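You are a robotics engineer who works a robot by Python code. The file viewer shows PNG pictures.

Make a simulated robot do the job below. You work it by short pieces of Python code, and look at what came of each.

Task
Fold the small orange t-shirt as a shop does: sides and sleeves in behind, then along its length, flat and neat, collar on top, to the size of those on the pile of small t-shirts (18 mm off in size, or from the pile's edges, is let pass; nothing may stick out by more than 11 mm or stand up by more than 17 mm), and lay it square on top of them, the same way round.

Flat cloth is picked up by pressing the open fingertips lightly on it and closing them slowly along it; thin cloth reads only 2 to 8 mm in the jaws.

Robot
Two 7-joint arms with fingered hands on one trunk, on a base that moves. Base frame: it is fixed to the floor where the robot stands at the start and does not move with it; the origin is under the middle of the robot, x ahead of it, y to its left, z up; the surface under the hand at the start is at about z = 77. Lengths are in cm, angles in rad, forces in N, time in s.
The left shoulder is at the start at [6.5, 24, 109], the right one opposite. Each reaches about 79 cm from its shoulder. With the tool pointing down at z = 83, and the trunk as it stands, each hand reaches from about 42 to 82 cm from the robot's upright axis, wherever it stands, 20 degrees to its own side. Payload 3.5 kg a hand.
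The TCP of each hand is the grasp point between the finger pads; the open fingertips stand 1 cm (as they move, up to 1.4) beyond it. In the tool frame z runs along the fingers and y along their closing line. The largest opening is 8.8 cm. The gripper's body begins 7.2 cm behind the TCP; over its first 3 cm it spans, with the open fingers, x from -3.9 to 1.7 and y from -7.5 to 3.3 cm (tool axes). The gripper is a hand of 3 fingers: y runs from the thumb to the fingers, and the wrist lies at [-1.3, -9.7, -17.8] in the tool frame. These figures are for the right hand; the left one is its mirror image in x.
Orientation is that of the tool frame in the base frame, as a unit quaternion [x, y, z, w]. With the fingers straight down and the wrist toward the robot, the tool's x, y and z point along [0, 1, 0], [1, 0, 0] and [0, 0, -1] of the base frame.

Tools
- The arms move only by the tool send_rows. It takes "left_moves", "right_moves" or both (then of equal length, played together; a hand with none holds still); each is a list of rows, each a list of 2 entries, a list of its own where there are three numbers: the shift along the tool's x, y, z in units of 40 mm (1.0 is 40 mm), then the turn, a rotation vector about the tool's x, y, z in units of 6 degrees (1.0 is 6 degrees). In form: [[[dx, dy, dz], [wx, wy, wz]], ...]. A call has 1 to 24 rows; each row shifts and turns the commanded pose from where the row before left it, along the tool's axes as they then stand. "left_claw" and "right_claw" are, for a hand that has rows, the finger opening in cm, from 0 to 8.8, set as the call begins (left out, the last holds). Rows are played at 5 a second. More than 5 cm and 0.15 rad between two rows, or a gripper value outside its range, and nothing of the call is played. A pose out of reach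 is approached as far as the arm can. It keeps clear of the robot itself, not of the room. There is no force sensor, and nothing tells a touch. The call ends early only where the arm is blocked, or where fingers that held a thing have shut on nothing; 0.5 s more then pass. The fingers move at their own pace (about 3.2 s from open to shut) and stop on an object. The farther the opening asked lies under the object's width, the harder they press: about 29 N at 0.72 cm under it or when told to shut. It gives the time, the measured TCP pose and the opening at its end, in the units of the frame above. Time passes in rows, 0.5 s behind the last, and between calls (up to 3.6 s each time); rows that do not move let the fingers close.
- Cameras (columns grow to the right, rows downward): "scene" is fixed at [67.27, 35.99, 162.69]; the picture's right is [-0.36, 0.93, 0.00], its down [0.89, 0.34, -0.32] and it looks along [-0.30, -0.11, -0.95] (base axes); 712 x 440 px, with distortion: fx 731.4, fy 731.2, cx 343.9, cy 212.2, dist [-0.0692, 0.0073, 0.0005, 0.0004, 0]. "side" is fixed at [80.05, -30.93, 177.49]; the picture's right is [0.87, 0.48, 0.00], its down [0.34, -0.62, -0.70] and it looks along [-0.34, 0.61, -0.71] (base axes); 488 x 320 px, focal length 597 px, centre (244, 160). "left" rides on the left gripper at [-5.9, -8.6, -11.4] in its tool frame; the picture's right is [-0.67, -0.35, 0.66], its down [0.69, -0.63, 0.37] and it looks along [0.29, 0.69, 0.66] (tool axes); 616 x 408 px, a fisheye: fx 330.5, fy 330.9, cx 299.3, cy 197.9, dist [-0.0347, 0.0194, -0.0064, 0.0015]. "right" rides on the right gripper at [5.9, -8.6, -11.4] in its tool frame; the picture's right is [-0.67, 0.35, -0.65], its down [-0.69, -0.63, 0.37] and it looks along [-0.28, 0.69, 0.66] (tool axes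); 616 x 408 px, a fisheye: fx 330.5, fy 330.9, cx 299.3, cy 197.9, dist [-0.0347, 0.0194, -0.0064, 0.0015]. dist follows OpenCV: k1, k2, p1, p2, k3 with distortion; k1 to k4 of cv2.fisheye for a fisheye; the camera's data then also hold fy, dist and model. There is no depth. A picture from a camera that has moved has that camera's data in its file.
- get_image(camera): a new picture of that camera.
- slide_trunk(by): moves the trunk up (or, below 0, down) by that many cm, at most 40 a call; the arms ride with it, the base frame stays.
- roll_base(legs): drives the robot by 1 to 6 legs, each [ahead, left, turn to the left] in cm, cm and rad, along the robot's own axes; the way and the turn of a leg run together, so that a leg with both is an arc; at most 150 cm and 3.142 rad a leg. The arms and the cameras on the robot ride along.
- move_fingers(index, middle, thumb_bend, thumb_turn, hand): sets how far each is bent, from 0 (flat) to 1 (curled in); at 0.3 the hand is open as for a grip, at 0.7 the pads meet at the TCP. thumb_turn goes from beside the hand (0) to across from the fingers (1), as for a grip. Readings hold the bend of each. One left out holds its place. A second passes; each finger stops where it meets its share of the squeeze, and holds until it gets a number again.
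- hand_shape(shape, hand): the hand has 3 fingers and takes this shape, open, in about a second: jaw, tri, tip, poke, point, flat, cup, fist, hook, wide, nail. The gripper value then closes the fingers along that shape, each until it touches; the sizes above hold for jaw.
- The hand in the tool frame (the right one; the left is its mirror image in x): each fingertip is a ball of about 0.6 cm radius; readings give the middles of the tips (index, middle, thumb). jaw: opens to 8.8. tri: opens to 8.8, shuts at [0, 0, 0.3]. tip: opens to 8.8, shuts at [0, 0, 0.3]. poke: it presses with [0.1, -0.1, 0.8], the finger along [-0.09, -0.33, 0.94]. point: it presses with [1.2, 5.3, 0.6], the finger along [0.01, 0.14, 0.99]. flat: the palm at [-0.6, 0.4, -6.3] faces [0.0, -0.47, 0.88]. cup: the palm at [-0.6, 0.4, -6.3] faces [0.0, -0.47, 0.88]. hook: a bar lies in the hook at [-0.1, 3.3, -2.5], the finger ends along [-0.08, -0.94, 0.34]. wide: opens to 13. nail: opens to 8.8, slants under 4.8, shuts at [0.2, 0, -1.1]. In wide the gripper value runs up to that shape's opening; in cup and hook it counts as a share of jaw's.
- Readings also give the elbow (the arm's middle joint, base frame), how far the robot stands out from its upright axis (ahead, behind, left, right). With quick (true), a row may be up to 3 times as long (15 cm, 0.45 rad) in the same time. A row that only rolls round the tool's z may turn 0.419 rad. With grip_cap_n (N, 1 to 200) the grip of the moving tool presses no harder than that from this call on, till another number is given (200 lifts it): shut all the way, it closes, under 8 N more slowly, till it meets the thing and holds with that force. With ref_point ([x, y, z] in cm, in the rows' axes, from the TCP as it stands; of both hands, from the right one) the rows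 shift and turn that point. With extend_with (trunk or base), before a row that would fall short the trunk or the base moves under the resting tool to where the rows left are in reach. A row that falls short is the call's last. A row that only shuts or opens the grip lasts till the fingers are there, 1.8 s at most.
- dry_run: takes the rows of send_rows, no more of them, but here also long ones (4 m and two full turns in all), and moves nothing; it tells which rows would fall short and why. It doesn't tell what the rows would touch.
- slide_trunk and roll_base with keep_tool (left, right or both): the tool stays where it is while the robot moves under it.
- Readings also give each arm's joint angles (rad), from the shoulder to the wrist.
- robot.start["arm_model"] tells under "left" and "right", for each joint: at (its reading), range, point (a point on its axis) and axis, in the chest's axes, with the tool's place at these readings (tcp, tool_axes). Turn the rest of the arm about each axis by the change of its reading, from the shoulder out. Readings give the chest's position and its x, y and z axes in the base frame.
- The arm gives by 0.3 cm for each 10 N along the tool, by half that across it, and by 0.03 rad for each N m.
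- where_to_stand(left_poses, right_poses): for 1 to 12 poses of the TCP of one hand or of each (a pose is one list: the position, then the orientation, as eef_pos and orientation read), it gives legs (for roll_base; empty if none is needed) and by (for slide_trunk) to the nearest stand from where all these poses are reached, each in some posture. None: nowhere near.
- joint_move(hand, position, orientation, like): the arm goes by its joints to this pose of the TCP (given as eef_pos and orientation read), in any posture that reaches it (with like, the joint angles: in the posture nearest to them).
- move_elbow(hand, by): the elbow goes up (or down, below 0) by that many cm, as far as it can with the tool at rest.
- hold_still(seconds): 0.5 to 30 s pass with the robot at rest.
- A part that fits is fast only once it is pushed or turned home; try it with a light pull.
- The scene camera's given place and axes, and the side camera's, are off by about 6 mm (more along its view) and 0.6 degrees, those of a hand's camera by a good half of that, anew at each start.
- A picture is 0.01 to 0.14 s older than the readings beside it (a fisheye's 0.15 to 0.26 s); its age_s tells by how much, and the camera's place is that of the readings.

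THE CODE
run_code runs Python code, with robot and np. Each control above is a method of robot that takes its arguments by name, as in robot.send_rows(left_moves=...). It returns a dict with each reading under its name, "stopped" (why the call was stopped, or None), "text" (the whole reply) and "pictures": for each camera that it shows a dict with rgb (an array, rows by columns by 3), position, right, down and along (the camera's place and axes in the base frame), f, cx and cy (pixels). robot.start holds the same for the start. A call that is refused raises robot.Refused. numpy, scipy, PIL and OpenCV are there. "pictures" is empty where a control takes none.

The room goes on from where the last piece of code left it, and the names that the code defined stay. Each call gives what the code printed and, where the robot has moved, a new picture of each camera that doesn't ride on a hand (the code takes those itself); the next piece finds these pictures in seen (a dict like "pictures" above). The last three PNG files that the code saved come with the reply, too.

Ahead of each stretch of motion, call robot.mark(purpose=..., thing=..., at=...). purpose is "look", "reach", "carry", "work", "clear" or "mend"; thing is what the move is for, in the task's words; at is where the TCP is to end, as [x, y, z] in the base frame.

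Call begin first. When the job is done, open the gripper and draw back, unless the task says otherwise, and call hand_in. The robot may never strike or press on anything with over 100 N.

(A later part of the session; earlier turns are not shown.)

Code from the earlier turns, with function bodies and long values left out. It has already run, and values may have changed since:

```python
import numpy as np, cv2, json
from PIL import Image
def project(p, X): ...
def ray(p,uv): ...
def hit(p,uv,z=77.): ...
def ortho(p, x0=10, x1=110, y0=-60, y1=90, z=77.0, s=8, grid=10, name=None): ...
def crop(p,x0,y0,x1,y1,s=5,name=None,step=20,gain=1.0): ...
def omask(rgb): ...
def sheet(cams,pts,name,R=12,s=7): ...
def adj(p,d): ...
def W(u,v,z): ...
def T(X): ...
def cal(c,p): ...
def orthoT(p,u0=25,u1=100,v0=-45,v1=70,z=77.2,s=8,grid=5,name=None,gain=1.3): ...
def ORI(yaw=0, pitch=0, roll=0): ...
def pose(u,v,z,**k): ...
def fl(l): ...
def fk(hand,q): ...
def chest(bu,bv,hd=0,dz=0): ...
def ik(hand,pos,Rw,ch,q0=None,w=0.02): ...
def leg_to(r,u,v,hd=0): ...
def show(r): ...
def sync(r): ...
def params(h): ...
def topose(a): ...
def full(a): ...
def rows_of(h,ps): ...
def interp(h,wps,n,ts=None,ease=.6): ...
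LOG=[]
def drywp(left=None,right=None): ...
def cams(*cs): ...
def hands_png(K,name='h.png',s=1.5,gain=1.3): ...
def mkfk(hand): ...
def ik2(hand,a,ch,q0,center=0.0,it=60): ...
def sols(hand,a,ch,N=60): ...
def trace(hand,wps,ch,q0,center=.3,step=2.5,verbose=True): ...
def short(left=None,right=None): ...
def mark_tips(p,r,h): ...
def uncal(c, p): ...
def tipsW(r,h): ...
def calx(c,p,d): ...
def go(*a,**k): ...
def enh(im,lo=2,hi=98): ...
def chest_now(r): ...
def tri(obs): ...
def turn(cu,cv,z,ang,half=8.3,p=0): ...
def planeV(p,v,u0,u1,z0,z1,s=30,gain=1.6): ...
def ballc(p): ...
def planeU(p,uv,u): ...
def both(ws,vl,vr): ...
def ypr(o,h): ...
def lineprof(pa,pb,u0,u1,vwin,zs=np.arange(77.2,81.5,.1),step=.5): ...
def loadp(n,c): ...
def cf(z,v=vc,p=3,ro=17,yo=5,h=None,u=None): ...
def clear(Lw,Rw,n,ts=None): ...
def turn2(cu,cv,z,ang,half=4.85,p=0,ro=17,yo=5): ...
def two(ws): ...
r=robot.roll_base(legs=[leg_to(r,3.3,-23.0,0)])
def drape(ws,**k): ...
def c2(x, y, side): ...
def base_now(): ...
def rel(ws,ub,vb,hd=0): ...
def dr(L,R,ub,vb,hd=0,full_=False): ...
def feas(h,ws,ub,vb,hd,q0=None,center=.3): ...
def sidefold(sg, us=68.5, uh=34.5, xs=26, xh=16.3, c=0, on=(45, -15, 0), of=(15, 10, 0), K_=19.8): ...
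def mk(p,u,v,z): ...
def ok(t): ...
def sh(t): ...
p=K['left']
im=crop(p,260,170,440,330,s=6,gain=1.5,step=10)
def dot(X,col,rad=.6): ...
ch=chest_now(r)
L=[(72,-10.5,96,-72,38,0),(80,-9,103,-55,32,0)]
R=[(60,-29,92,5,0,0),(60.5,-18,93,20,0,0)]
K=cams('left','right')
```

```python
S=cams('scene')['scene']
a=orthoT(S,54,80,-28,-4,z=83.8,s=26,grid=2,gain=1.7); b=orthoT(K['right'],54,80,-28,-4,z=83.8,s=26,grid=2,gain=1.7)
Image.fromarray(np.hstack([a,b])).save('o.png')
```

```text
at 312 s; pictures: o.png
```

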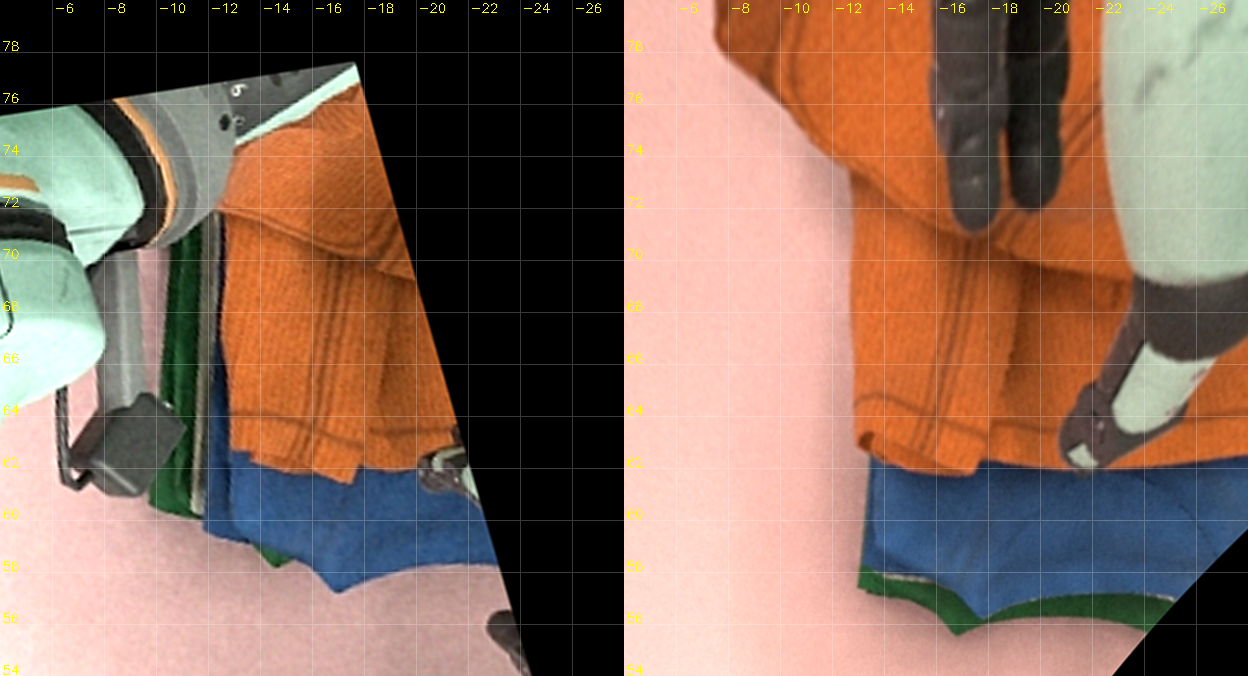

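```python
R=[(64.5,-15.8,87.5,15,0,0),(65.5,-15.3,84.1,15,0,0)]
print(short(None,R)); mk('reach',65.5,-15.3,84.2)
go(None,R,n=8,ease=.9)
p=params('right'); a=np.radians(15)
go(None,[(65.5-2.2*np.cos(a),-15.3-2.2*np.sin(a),84.12,15,0,0)],n=8,ease=0,hold=4,right_claw=0)
K=cams('left','right'); hands_png(K,gain=1.5)
```

```text
every row is in reach
t 313.7 stopped None
left [ 79.93  -8.94 103.04] ypr [-55.   32.2  -0.1] open 0.0 bend [0.7, 0.71, 0.69, 1.0] 
    tips [[79.81, -9.59, 102.81], [81.01, -8.58, 102.9], [79.51, -8.43, 102.28]] 
    q [1.714, 0.817, -0.555, 0.908, 2.135, -1.232, -0.321] elb [ 45.   11.9 101.2]
right [ 65.51 -15.25  84.46] ypr [15.2  0.1 -0.4] open 4.52 bend [0.5, 0.5, 0.49, 1.0] 
    tips [[68.1, -14.05, 84.14], [68.46, -15.52, 84.13], [62.66, -16.17, 84.29]] 
    q [2.115, 0.552, -1.587, 1.48, -2.299, 1.295, -2.215] elb [ 46.6 -45.6 108. ]
base [  3.6 -22.4] 0.4 chest z 100.29
  err right [0.01 0.05 0.36]
t 316.8 stopped None
left [ 79.93  -8.91 103.07] ypr [-55.   32.2  -0.1] open 0.0 bend [0.7, 0.71, 0.69, 1.0] 
    tips [[79.77, -9.59, 102.83], [81.01, -8.55, 102.93], [79.51, -8.39, 102.31]] 
    q [1.716, 0.817, -0.555, 0.906, 2.135, -1.234, -0.321] elb [ 45.   11.9 101.2]
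right [ 63.4  -15.79  84.51] ypr [14.9  0.2 -0.1] open 2.56 bend [0.45, 0.5, 0.71, 1.0] 
    tips [[66.44, -14.44, 84.07], [66.33, -15.96, 84.23], [62.43, -16.07, 84.12]] 
    q [2.129, 0.59, -1.595, 1.592, -2.332, 1.325, -2.14] elb [ 46.4 -46.6 108.6]
base [  3.6 -22.4] 0.4 chest z 100.27
  err right [0.02 0.08 0.39]
at 317 s; pictures: scene, side, h.png
```

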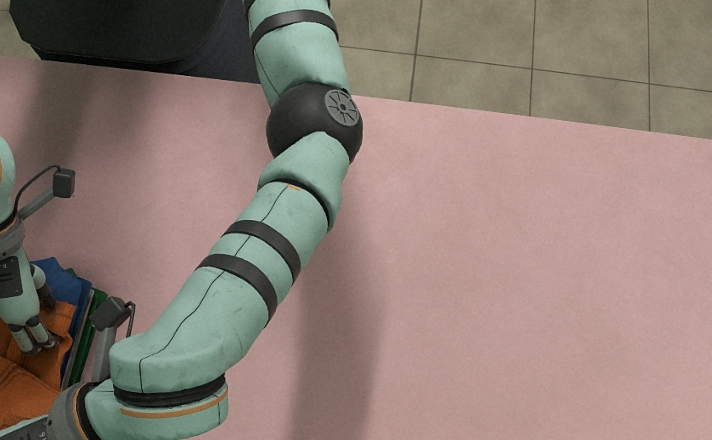

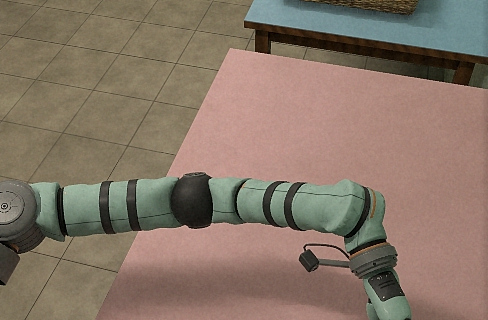

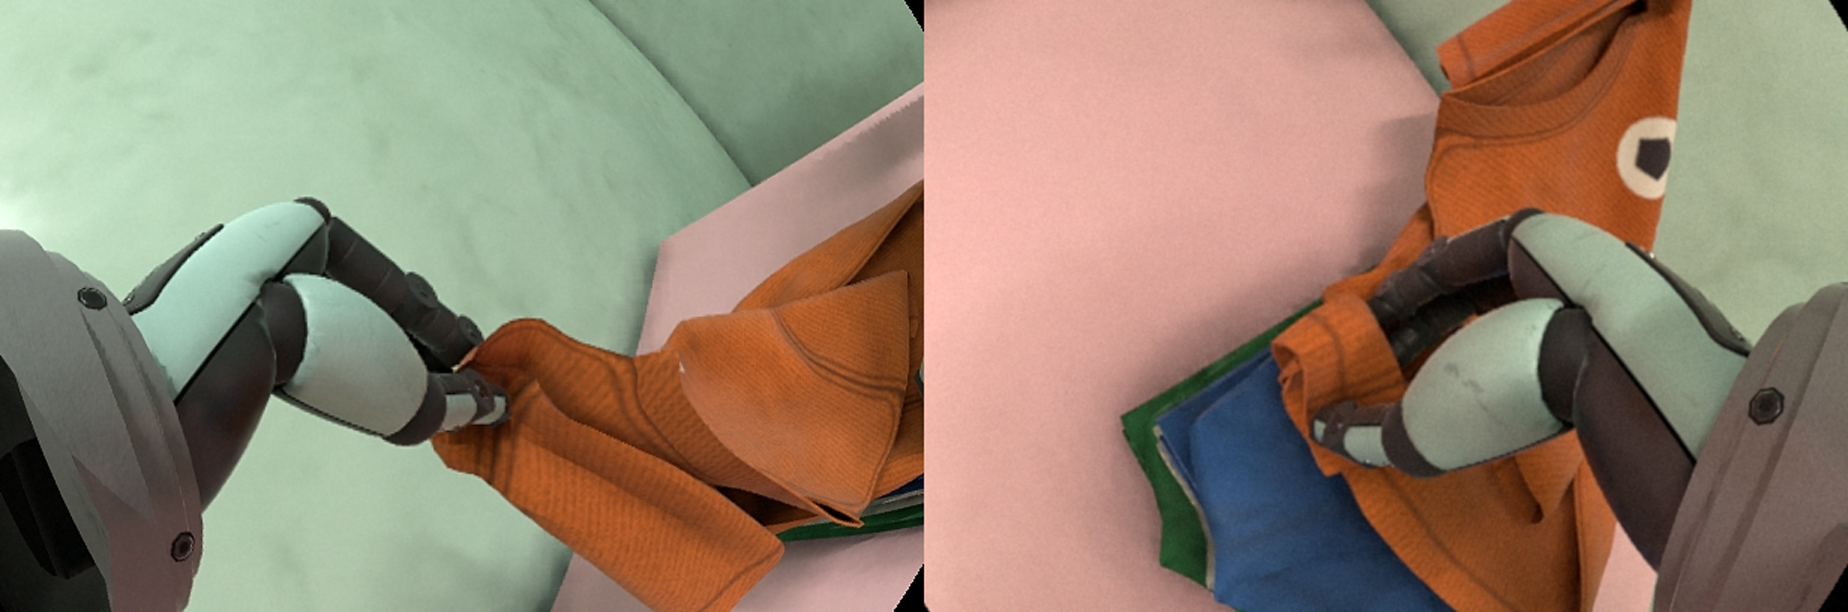

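```python
p=params('right')
go(None,[(p[0],p[1],84.47,15,0,0)],n=3,ease=0,hold=5)
K=cams('right','scene'); Image.fromarray(np.hstack([crop(K['right'],160,140,400,380,s=3,gain=1.6)])).save('c.png')
```

```text
t 318.5 stopped None
left [ 80.02  -8.88 103.02] ypr [-55.   32.2  -0.1] open 0.0 bend [0.7, 0.71, 0.69, 1.0] 
    tips [[79.86, -9.56, 102.78], [81.1, -8.52, 102.88], [79.6, -8.36, 102.26]] 
    q [1.716, 0.82, -0.555, 0.911, 2.135, -1.232, -0.318] elb [ 45.   12.  101.2]
right [ 63.47 -15.8   84.54] ypr [14.9  0.1 -0.4] open 1.48 bend [0.54, 0.55, 0.74, 1.0] 
    tips [[65.6, -14.81, 84.26], [65.89, -16.21, 84.24], [64.42, -15.45, 84.84]] 
    q [2.133, 0.592, -1.595, 1.595, -2.33, 1.328, -2.142] elb [ 46.4 -46.6 108.7]
base [  3.6 -22.4] 0.4 chest z 100.25
  err right [0.1  0.06 0.07]
at 319 s; pictures: scene, side, c.png
```

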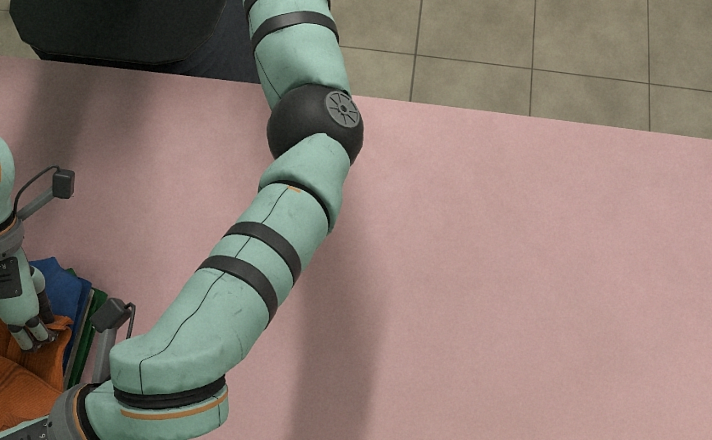

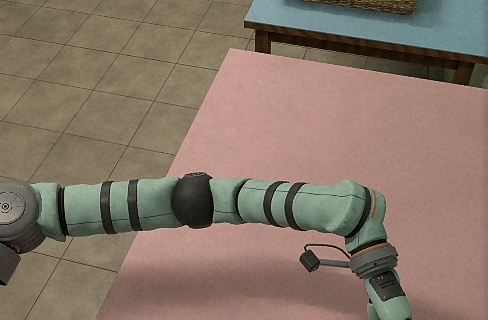

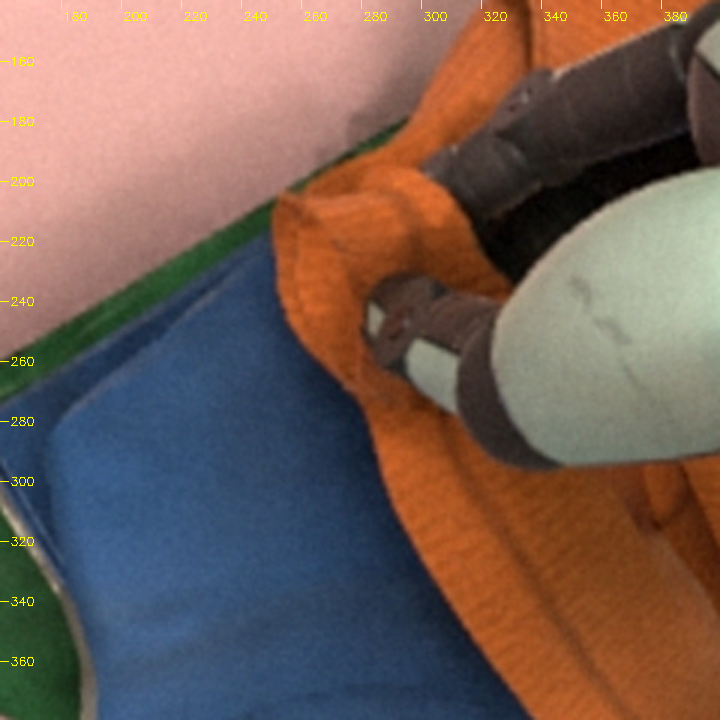

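```python
mk('work',62,-17,91)
go([(80,-8.5,104.5,-53,32,0),(79.5,-7.5,107,-50,32,0)],[(63.6,-15.8,86.5,15,0,0),(62,-17,91,15,0,0)],n=8,ease=.7)
K=cams('left','right'); hands_png(K,gain=1.5)
```

```text
t 320.5 stopped None
left [ 79.46  -7.42 106.99] ypr [-50.1  32.2   0. ] open 0.0 bend [0.7, 0.71, 0.69, 1.0] 
    tips [[79.37, -8.11, 106.74], [80.38, -6.88, 106.78], [79.0, -6.94, 106.23]] 
    q [1.777, 0.902, -0.627, 0.977, 2.101, -1.194, -0.182] elb [ 44.2  13.5 103.6]
right [ 62.05 -16.95  90.98] ypr [14.9 -0.1 -0.2] open 1.48 bend [0.54, 0.56, 0.74, 1.0] 
    tips [[64.17, -15.95, 90.69], [64.37, -17.27, 90.68], [63.0, -16.6, 91.28]] 
    q [2.244, 0.675, -1.552, 1.653, -2.222, 1.403, -2.222] elb [ 45.  -48.2 112.7]
base [  3.6 -22.4] 0.4 chest z 100.3
  err left [-0.04  0.08 -0.01]
  err right [ 0.05  0.05 -0.02]
at 321 s; pictures: scene, side, h.png
```

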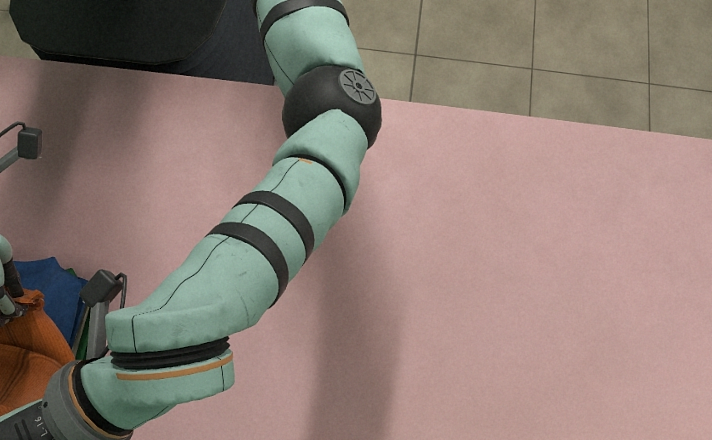

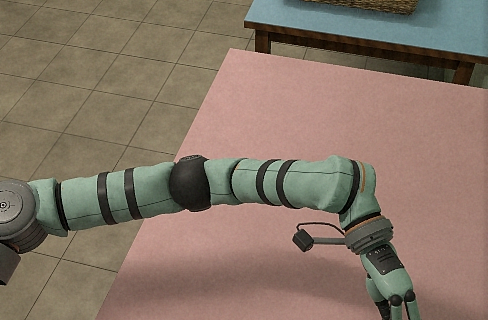

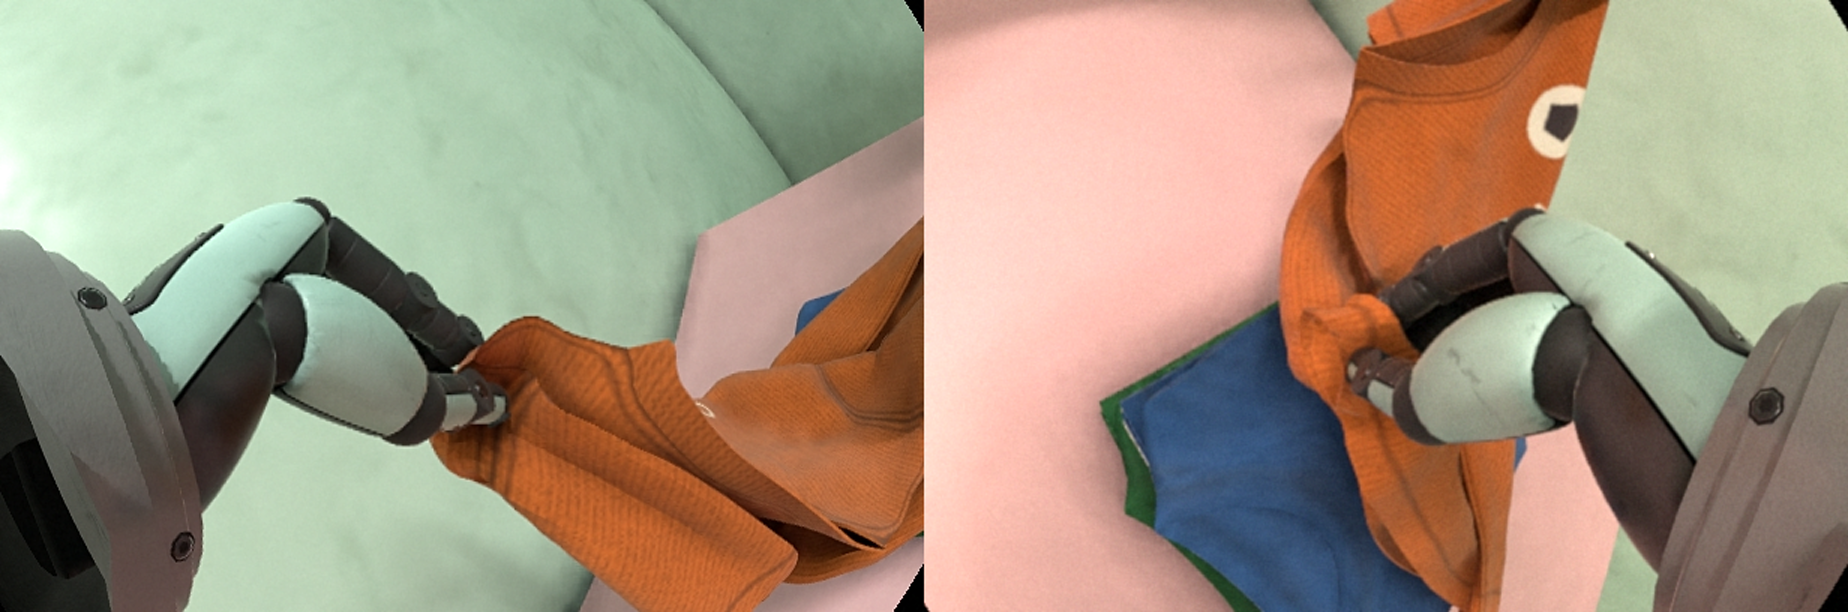

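```python
L=[(76,-4.5,113,-40,33,0),(66,-2,122,-22,36,0)]; R=[(57,-27,106,8,8,0),(62,-40,122,-5,25,0)]
print(short(L,R)); mk('work',66,-2,122)
go(L,R,n=18,ease=.8)
K=cams(); hands_png(K,gain=1.4)
```

```text
every row is in reach
t 325.1 stopped None
left [ 65.93  -2.11 121.96] ypr [-21.8  36.4  -0.5] open 0.0 bend [0.7, 0.71, 0.69, 1.0] 
    tips [[66.11, -2.84, 121.88], [66.5, -1.22, 121.76], [65.35, -1.94, 121.16]] 
    q [2.014, 1.368, -0.744, 1.656, 1.756, -1.332, 0.885] elb [ 35.1  22.3 111.6]
right [ 62.05 -39.95 121.99] ypr [-4.7 25.  -0.2] open 1.18 bend [0.53, 0.53, 0.71, 1.0] 
    tips [[64.48, -39.8, 122.62], [64.26, -41.0, 122.57], [63.02, -39.98, 122.78]] 
    q [2.745, 1.267, -1.567, 1.688, -2.267, 1.709, -2.59] elb [ 31.6 -62.3 122.5]
base [  3.6 -22.4] 0.4 chest z 100.31
  err left [-0.07 -0.11 -0.04]
  err right [ 0.05  0.05 -0.01]
at 327 s; pictures: scene, side, h.png
```

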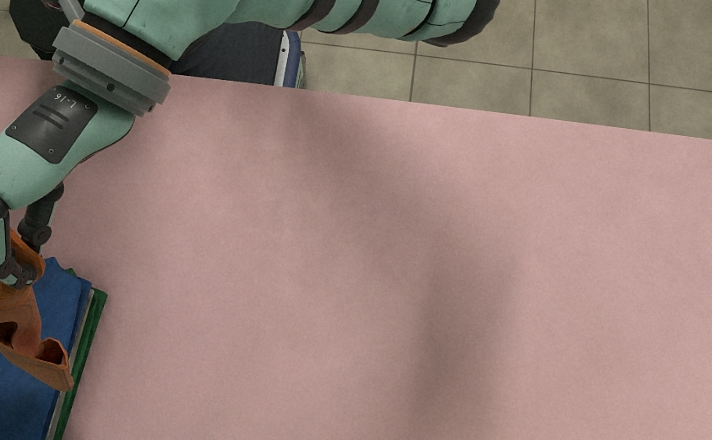

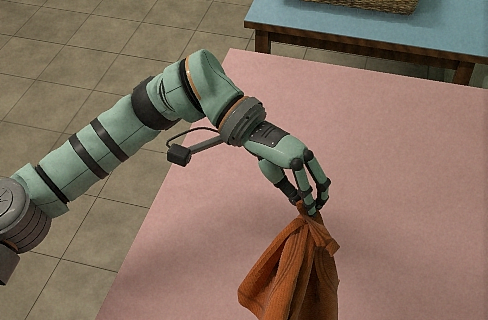

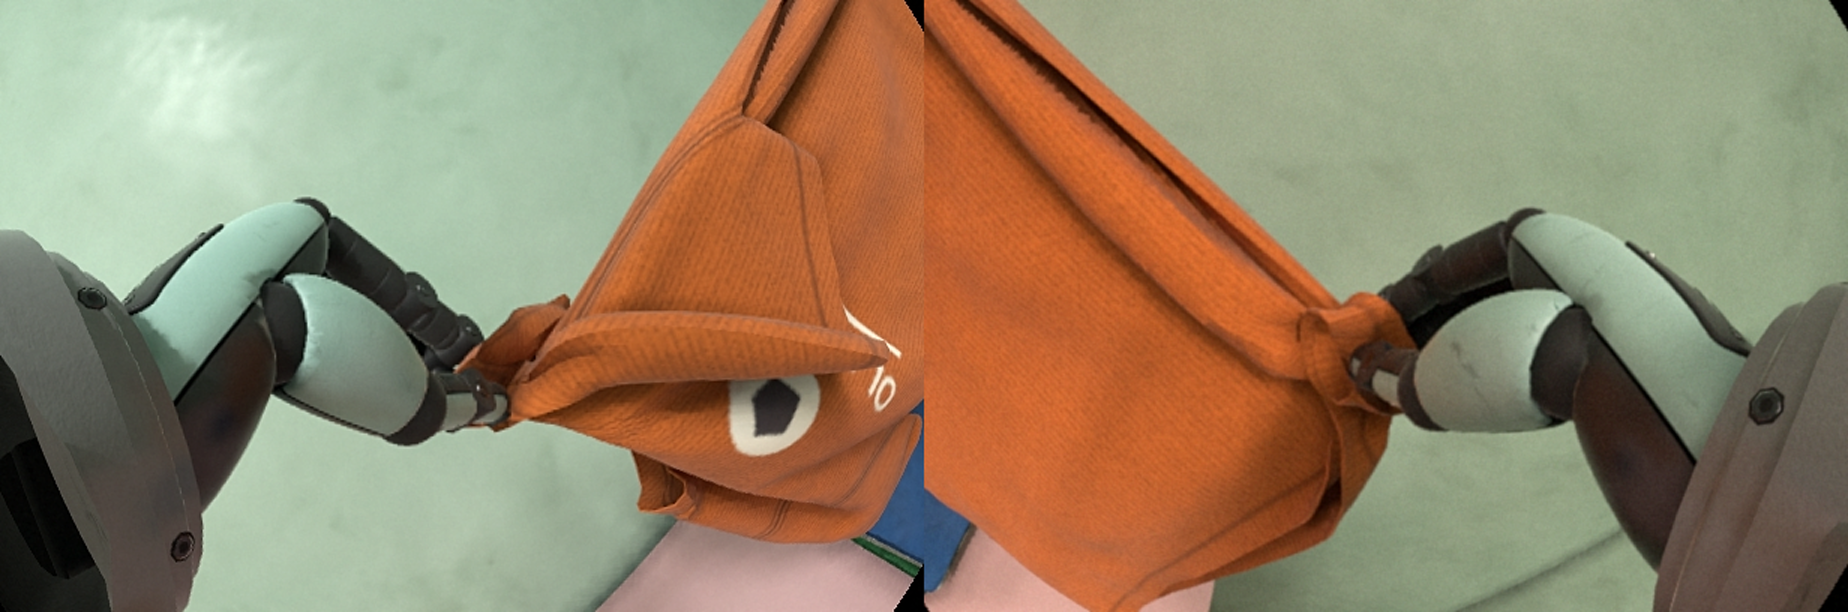

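```python
L=[(82.5,-3.8,122,-12,46,0)]; R=[(82.5,-40.6,122,-3,45,0)]
print(short(L,R)); mk('carry',82.5,44,122)
go([(70,-2.9,122,-19,39,0)]+L,[(67,-39.8,122,-4,30,0)]+R,n=12,ease=.9)
r=robot.roll_base(legs=[leg_to(r,3.4,25.5,0)]); LOG.append(r); sync(r); show(r)
K=cams(); hands_png(K,gain=1.4)
```

```text
every row is in reach
t 329.7 stopped None
left [ 82.48  -3.86 121.93] ypr [-12.3  45.8   0.2] open 0.0 bend [0.7, 0.71, 0.69, 1.0] 
    tips [[82.79, -4.55, 121.92], [82.91, -2.89, 121.77], [82.02, -3.81, 121.04]] 
    q [2.053, 0.965, -0.838, 1.087, 1.253, -1.002, 0.721] elb [ 42.8  12.9 110.9]
right [ 82.55 -40.54 121.98] ypr [-2.9 44.6  0. ] open 1.22 bend [0.53, 0.53, 0.71, 1.0] 
    tips [[84.63, -40.25, 123.41], [84.46, -41.5, 123.29], [83.26, -40.46, 123.04]] 
    q [2.389, 0.983, -1.492, 1.117, -2.473, 1.038, -2.433] elb [ 40.5 -56.1 117.6]
base [  3.6 -22.4] 0.4 chest z 100.34
  err left [-0.02 -0.06 -0.07]
  err right [ 0.05  0.06 -0.02]
t 332.6 stopped None
left [ 82.95  44.16 121.93] ypr [-12.8  45.8  -0.1] open 0.0 bend [0.7, 0.71, 0.69, 1.0] 
    tips [[83.25, 43.46, 121.92], [83.4, 45.12, 121.77], [82.49, 44.21, 121.04]] 
    q [2.056, 0.962, -0.84, 1.084, 1.253, -1.004, 0.719] elb [ 43.5  61.  110.9]
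right [ 82.46   7.37 122.01] ypr [-3.3 45.  -0.6] open 1.22 bend [0.53, 0.53, 0.71, 1.0] 
    tips [[84.54, 7.65, 123.46], [84.35, 6.4, 123.34], [83.17, 7.46, 123.08]] 
    q [2.386, 0.988, -1.492, 1.122, -2.482, 1.03, -2.426] elb [ 40.1  -8.  117.5]
base [ 3.9 26.1] -0.9 chest z 100.34
at 334 s; pictures: scene, side, h.png
```

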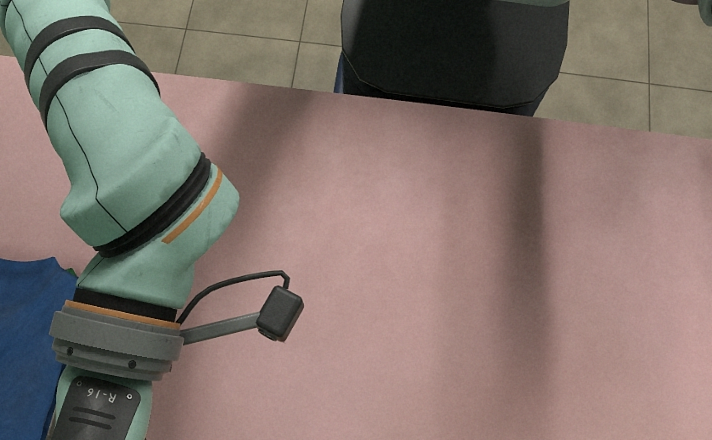

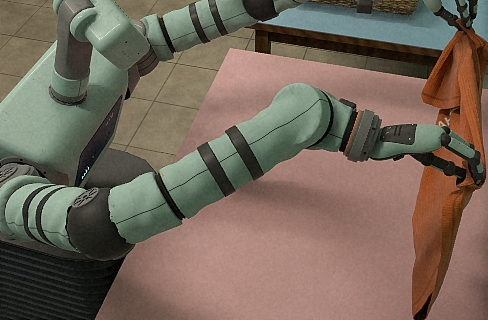

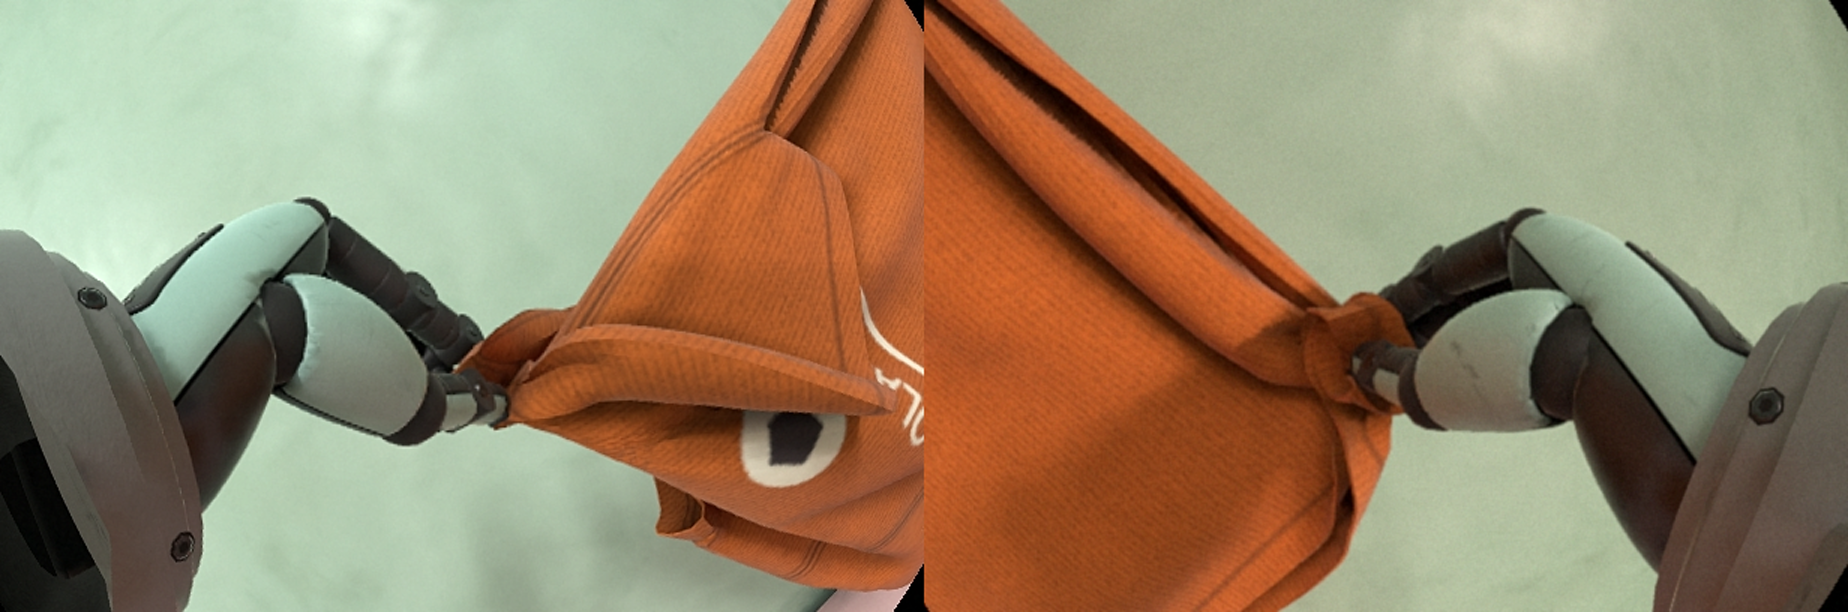

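```python
ws=[(81.5,117.5,43,-12),(72,108,27,-12),(62,98.5,10,-15),(52,88.5,-10,-20),(45.5,81.5,-20,-22)]
L=[(u,43.9,z,y,p,0) for u,z,p,y in ws]; R=[(u-.8,7.7,z,0,p,0) for u,z,p,y in ws]
print(short(L,R)); ch=chest_now(r)
trace('left',[params('left')]+L,ch,r['left_joint angles'],center=0)
mk('work',45.5,43.9,81.5)
go(L,R,n=24,ease=.5)
K=cams(); hands_png(K,gain=1.4)
```

```text
every row is in reach
   [ 8.29498701e+01  4.41557647e+01  1.21930000e+02 -1.28412728e+01
  4.57690827e+01 -1.02161708e-01] [ 2.05  0.96 -0.84  1.08  1.25 -0.99  0.71] err 0.0 elb [ 44.  61. 111.] mg 0.92 1
   [ 81.5  43.9 117.5 -12.   43.    0. ] [ 1.96  1.03 -0.86  1.27  1.21 -1.05  0.88] err 0.01 elb [ 43.  64. 109.] mg 1.01 1
   [ 72.   43.9 108.  -12.   27.    0. ] [ 1.85  1.24 -0.9   1.73  1.45 -1.36  1.19] err 0.0 elb [ 40.  69. 108.] mg 0.78 4
   [ 62.   43.9  98.5 -15.   10.    0. ] [ 1.78  1.4  -0.96  2.06  1.71 -1.5   1.35] err 0.0 elb [ 36.  73. 107.] mg 0.45 4
   [ 52.   43.9  88.5 -20.  -10.    0. ] [ 1.71  1.45 -1.07  2.29  1.91 -1.57  1.42] err 0.0 elb [ 35.  74. 106.] mg 0.23 4
   [ 45.5  43.9  81.5 -22.  -20.    0. ] [ 1.61  1.43 -1.17  2.44  1.86 -1.58  1.53] err 0.0 elb [ 36.  74. 104.] mg 0.08 4
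t 339.6 stopped None
left [45.43 43.69 81.45] ypr [-22.  -20.1   0.1] open 0.0 bend [0.7, 0.71, 0.69, 1.0] 
    tips [[45.43, 43.23, 81.1], [45.77, 44.68, 81.18], [44.48, 44.02, 81.51]] 
    q [1.602, 1.421, -1.157, 2.442, 1.864, -1.597, 1.541] elb [ 35.3  73.6 104. ]
right [44.66  7.51 81.35] ypr [  0.  -19.7   0.1] open 1.2 bend [0.53, 0.54, 0.7, 1.0] 
    tips [[46.83, 7.88, 80.27], [46.68, 6.6, 80.07], [45.76, 7.61, 81.17]] 
    q [2.051, 1.442, -1.679, 2.485, -2.204, 1.452, -2.035] elb [ 34.1 -20.3 110.1]
base [ 3.9 26.1] -0.9 chest z 100.38
  err left [-0.07 -0.21 -0.05]
  err right [-0.04 -0.19 -0.15]
at 340 s; pictures: scene, side, h.png
```

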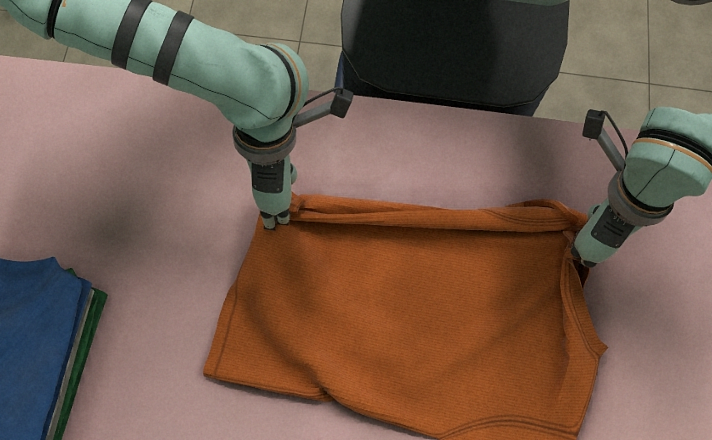

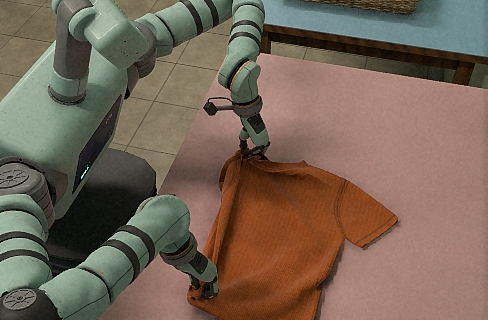

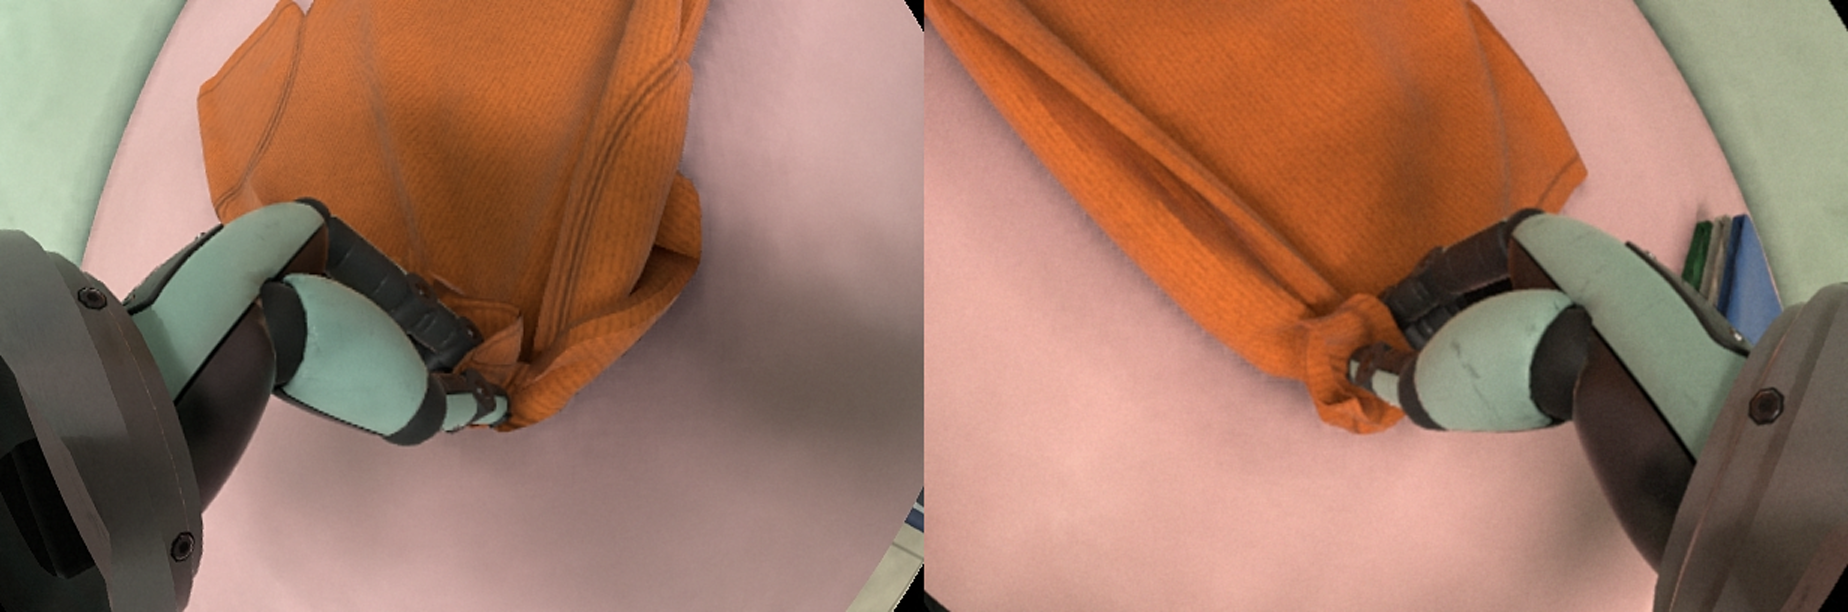

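```python
a=orthoT(K['scene'],36,92,-4,56,z=77.3,s=14,grid=4,gain=1.6); b=orthoT(K['side'],36,92,-4,56,z=77.3,s=14,grid=4,gain=1.6)
Image.fromarray(np.hstack([a,b])).save('o.png')
```

```text
at 340 s; pictures: o.png
```

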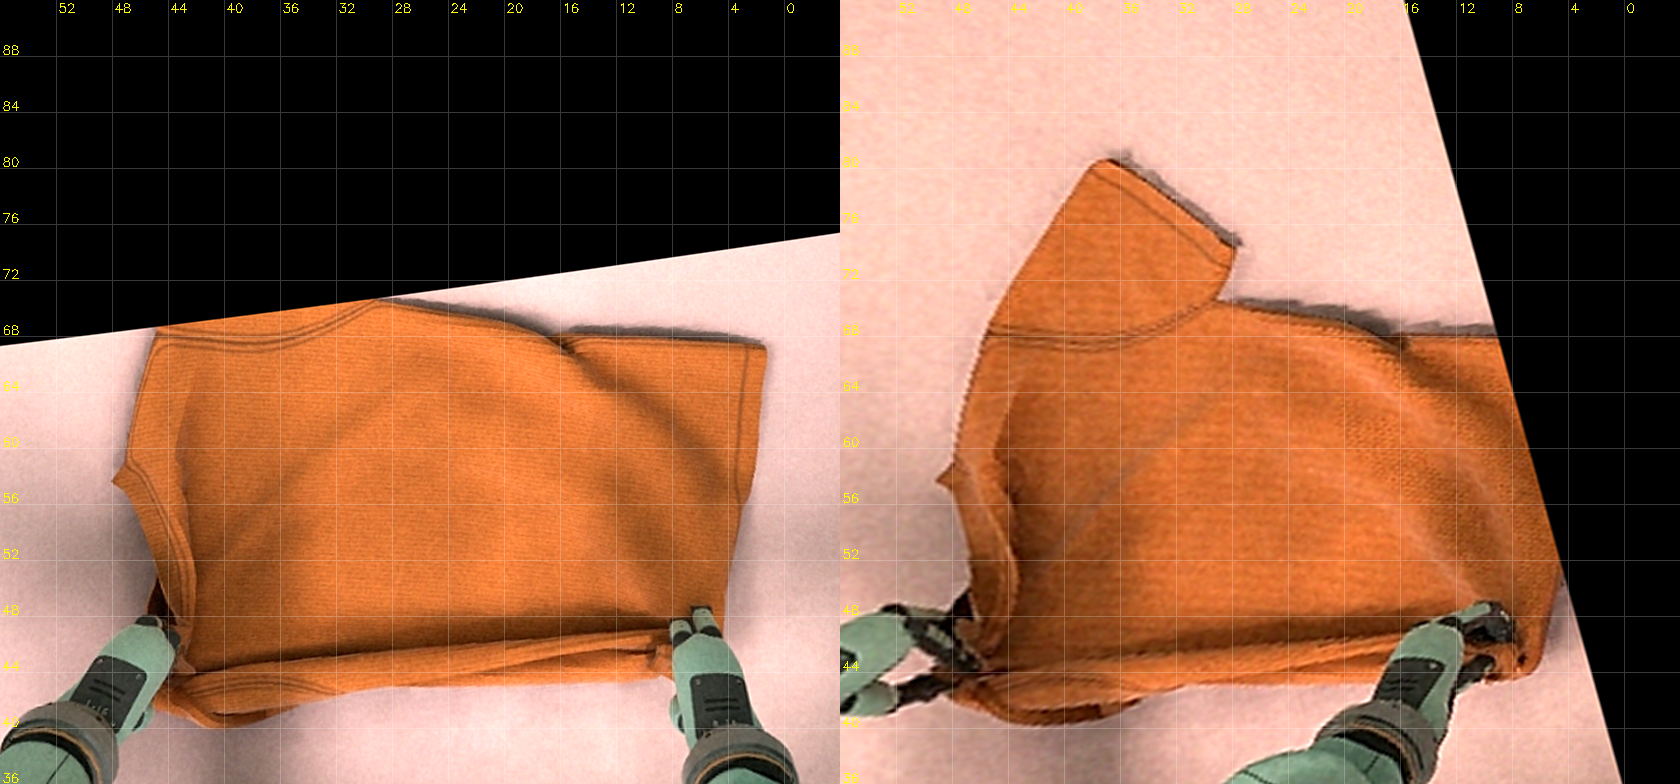

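```python
mk('clear',46,46,86)
go([(45.5,44.3,81.6,-22,-19,0),(45.8,46,84,-20,-16,0)],[(44.8,7.5,81.3,0,-19,0),(45.2,7,84,0,-16,0)],n=8,ease=.3,ts=[0,.6,1],left_claw=3.6,right_claw=3.6)
L=[(50,45.5,90,-15,-8,0),(68,39,88,0,0,0),(76.4,36.4,82,0,0,0)]; R=[(49,6.5,89,0,-8,0),(59,4.3,87,0,0,0),(64,3.4,82,0,0,0)]
print(short(L,R)); mk('reach',76.6,36.4,78.1)
go(L,R,n=14,ease=.7)
K=cams(); hands_png(K,gain=1.4)
a=orthoT(K['left'],56,88,20,50,z=77.3,s=22,grid=2,gain=1.4); b=orthoT(K['right'],50,82,-6,24,z=77.3,s=22,grid=2,gain=1.4)
Image.fromarray(np.hstack([a,b])).save('o.png')
```

```text
t 342.6 stopped None
left [45.79 45.86 83.95] ypr [-20.4 -16.    0.1] open 3.82 bend [0.54, 0.54, 0.51, 1.0] 
    tips [[47.73, 44.57, 82.99], [48.17, 45.94, 83.0], [43.51, 46.66, 84.43]] 
    q [1.599, 1.56, -1.091, 2.478, 1.88, -1.532, 1.473] elb [ 31.9  75.4 105.8]
right [45.18  6.87 83.87] ypr [  0.1 -15.9   0.2] open 3.68 bend [0.54, 0.53, 0.53, 1.0] 
    tips [[47.45, 7.38, 82.95], [47.38, 5.96, 82.9], [42.72, 6.9, 84.42]] 
    q [2.101, 1.503, -1.646, 2.51, -2.197, 1.484, -2.072] elb [ 32.5 -21.2 111. ]
base [ 3.9 26.1] -0.9 chest z 100.38
  err left [-0.01 -0.14 -0.05]
  err right [-0.02 -0.13 -0.13]
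every row is in reach
t 346.0 stopped None
left [76.42 36.23 81.95] ypr [-0.2 -0.   0. ] open 3.8 bend [0.54, 0.54, 0.51, 1.0] 
    tips [[78.86, 35.69, 81.65], [78.8, 37.12, 81.64], [73.96, 36.2, 81.74]] 
    q [1.721, 0.77, -1.182, 1.299, 1.396, -1.438, 1.403] elb [46.3 58.3 99.4]
right [63.94  3.22 81.82] ypr [ 0.1 -0.1  0.3] open 3.68 bend [0.53, 0.53, 0.53, 1.0] 
    tips [[66.37, 3.73, 81.56], [66.32, 2.31, 81.48], [61.42, 3.25, 81.68]] 
    q [1.941, 1.36, -1.665, 1.986, -2.377, 1.148, -2.182] elb [ 36.2 -19.4 108. ]
base [ 3.9 26.1] -0.9 chest z 100.37
  err left [ 0.02 -0.17 -0.05]
  err right [-0.06 -0.18 -0.18]
at 346 s; pictures: scene, side, h.png, o.png
```

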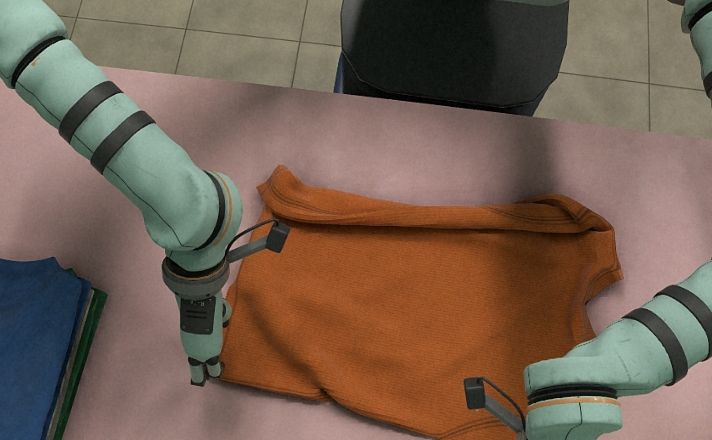

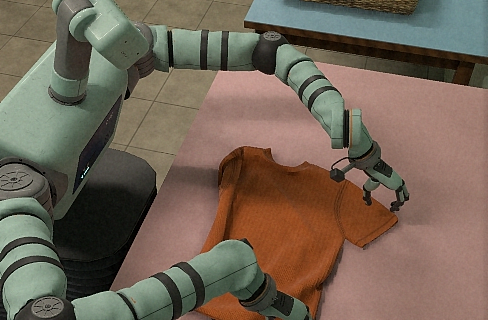

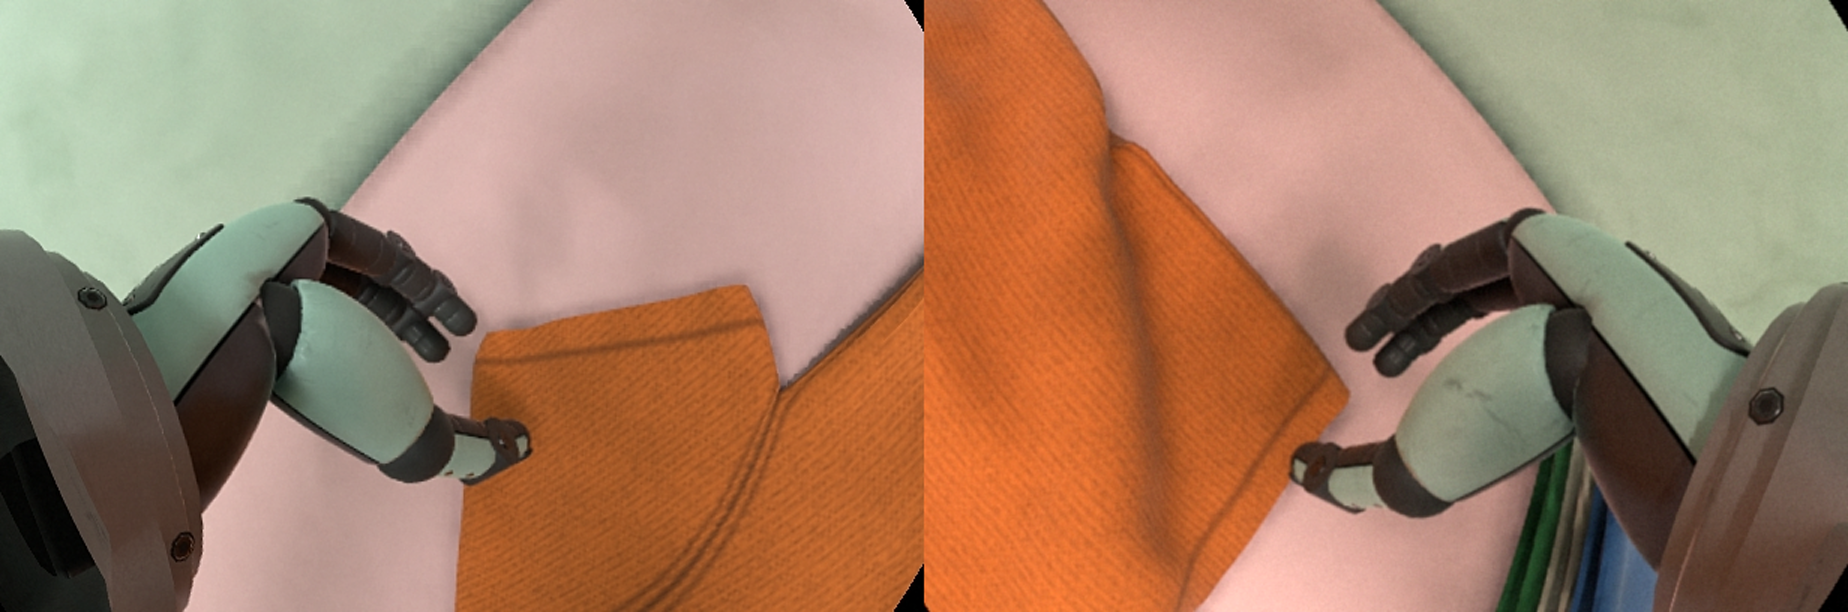

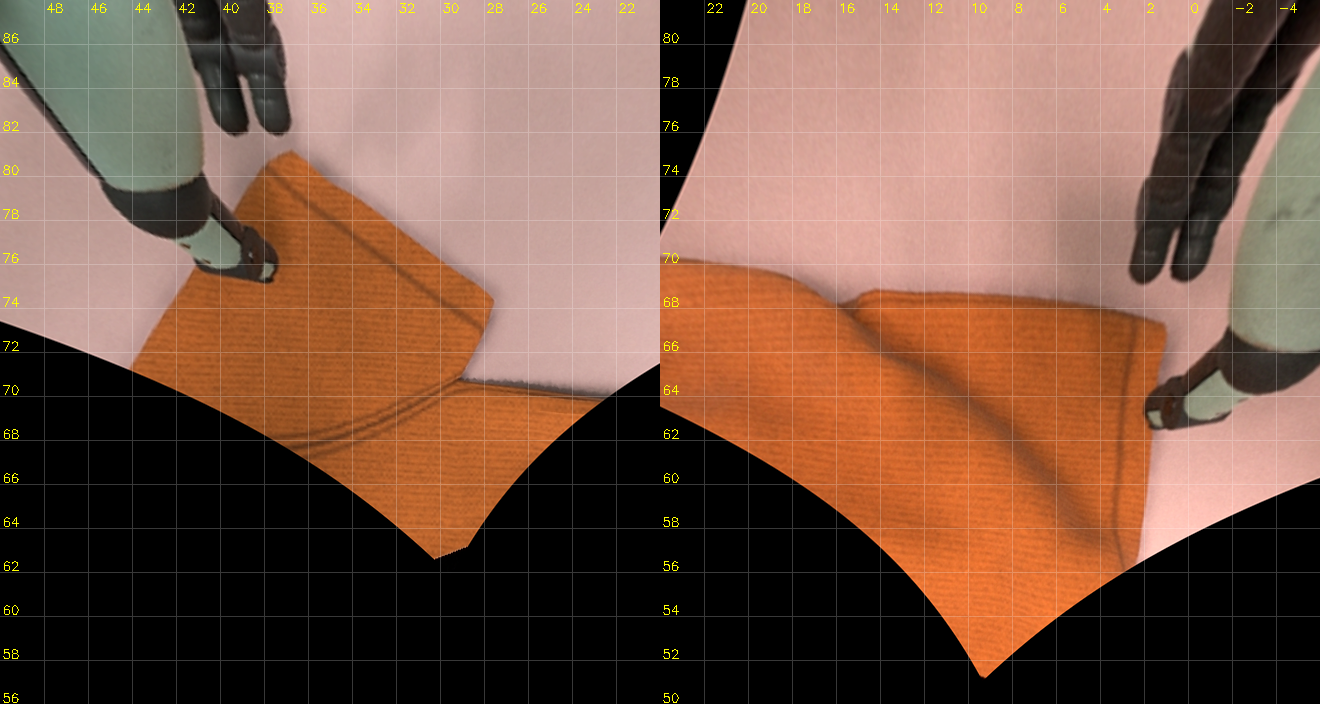

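```python
sync(r)
go([(76.85,36.25,77.93,0,0,0)],[(64.05,3.3,77.93,0,0,0)],n=6,ease=.9)
```

```text
t 347.7 stopped None
left [76.82 36.21 78.17] ypr [-0.2  0.2 -0. ] open 3.52 bend [0.56, 0.55, 0.54, 1.0] 
    tips [[79.05, 35.68, 77.89], [79.1, 37.16, 77.9], [74.75, 36.24, 77.98]] 
    q [1.665, 0.735, -1.196, 1.258, 1.316, -1.36, 1.386] elb [46.4 57.8 97.3]
right [64.1   3.29 78.14] ypr [ 0.1  0.4 -0.1] open 3.68 bend [0.53, 0.54, 0.53, 1.0] 
    tips [[66.53, 3.79, 77.9], [66.48, 2.37, 77.83], [61.58, 3.31, 77.97]] 
    q [1.887, 1.316, -1.71, 1.97, -2.478, 1.093, -2.079] elb [ 37.2 -18.9 106.5]
base [ 3.9 26.1] -0.9 chest z 100.3
  err left [-0.03 -0.04  0.24]
  err right [ 0.05 -0.01  0.21]
at 348 s; pictures: scene, side
```

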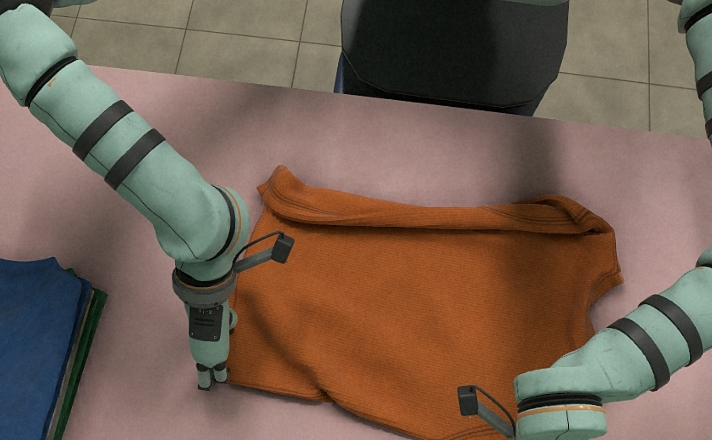

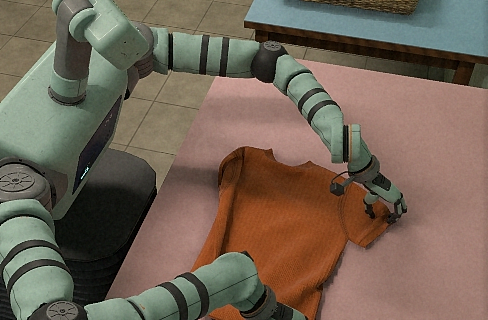

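```python
go([(75.15,36.25,77.97,0,0,0)],[(62.25,3.3,77.97,0,0,0)],n=7,ease=0,hold=4,left_claw=0,right_claw=0)
K=cams('left','right'); hands_png(K,gain=1.4)
```

```text
t 350.5 stopped None
left [75.15 36.19 78.19] ypr [-0.2  0.1 -0.1] open 0.2 bend [0.68, 0.72, 0.7, 1.0] 
    tips [[76.12, 35.84, 77.93], [75.38, 37.31, 78.17], [74.97, 36.05, 78.17]] 
    q [1.653, 0.775, -1.197, 1.361, 1.312, -1.4, 1.457] elb [45.9 59.  97.3]
right [62.27  3.28 78.22] ypr [ 0.1  0.4 -0.1] open 0.0 bend [0.69, 0.72, 0.7, 1.0] 
    tips [[62.76, 3.82, 77.78], [62.28, 2.33, 78.09], [61.57, 3.45, 77.96]] 
    q [1.888, 1.353, -1.714, 2.049, -2.517, 1.124, -2.047] elb [ 36.4 -19.6 106.7]
base [ 3.9 26.1] -0.9 chest z 100.28
  err left [ 0.   -0.06  0.22]
  err right [ 0.02 -0.02  0.25]
at 351 s; pictures: scene, side, h.png
```

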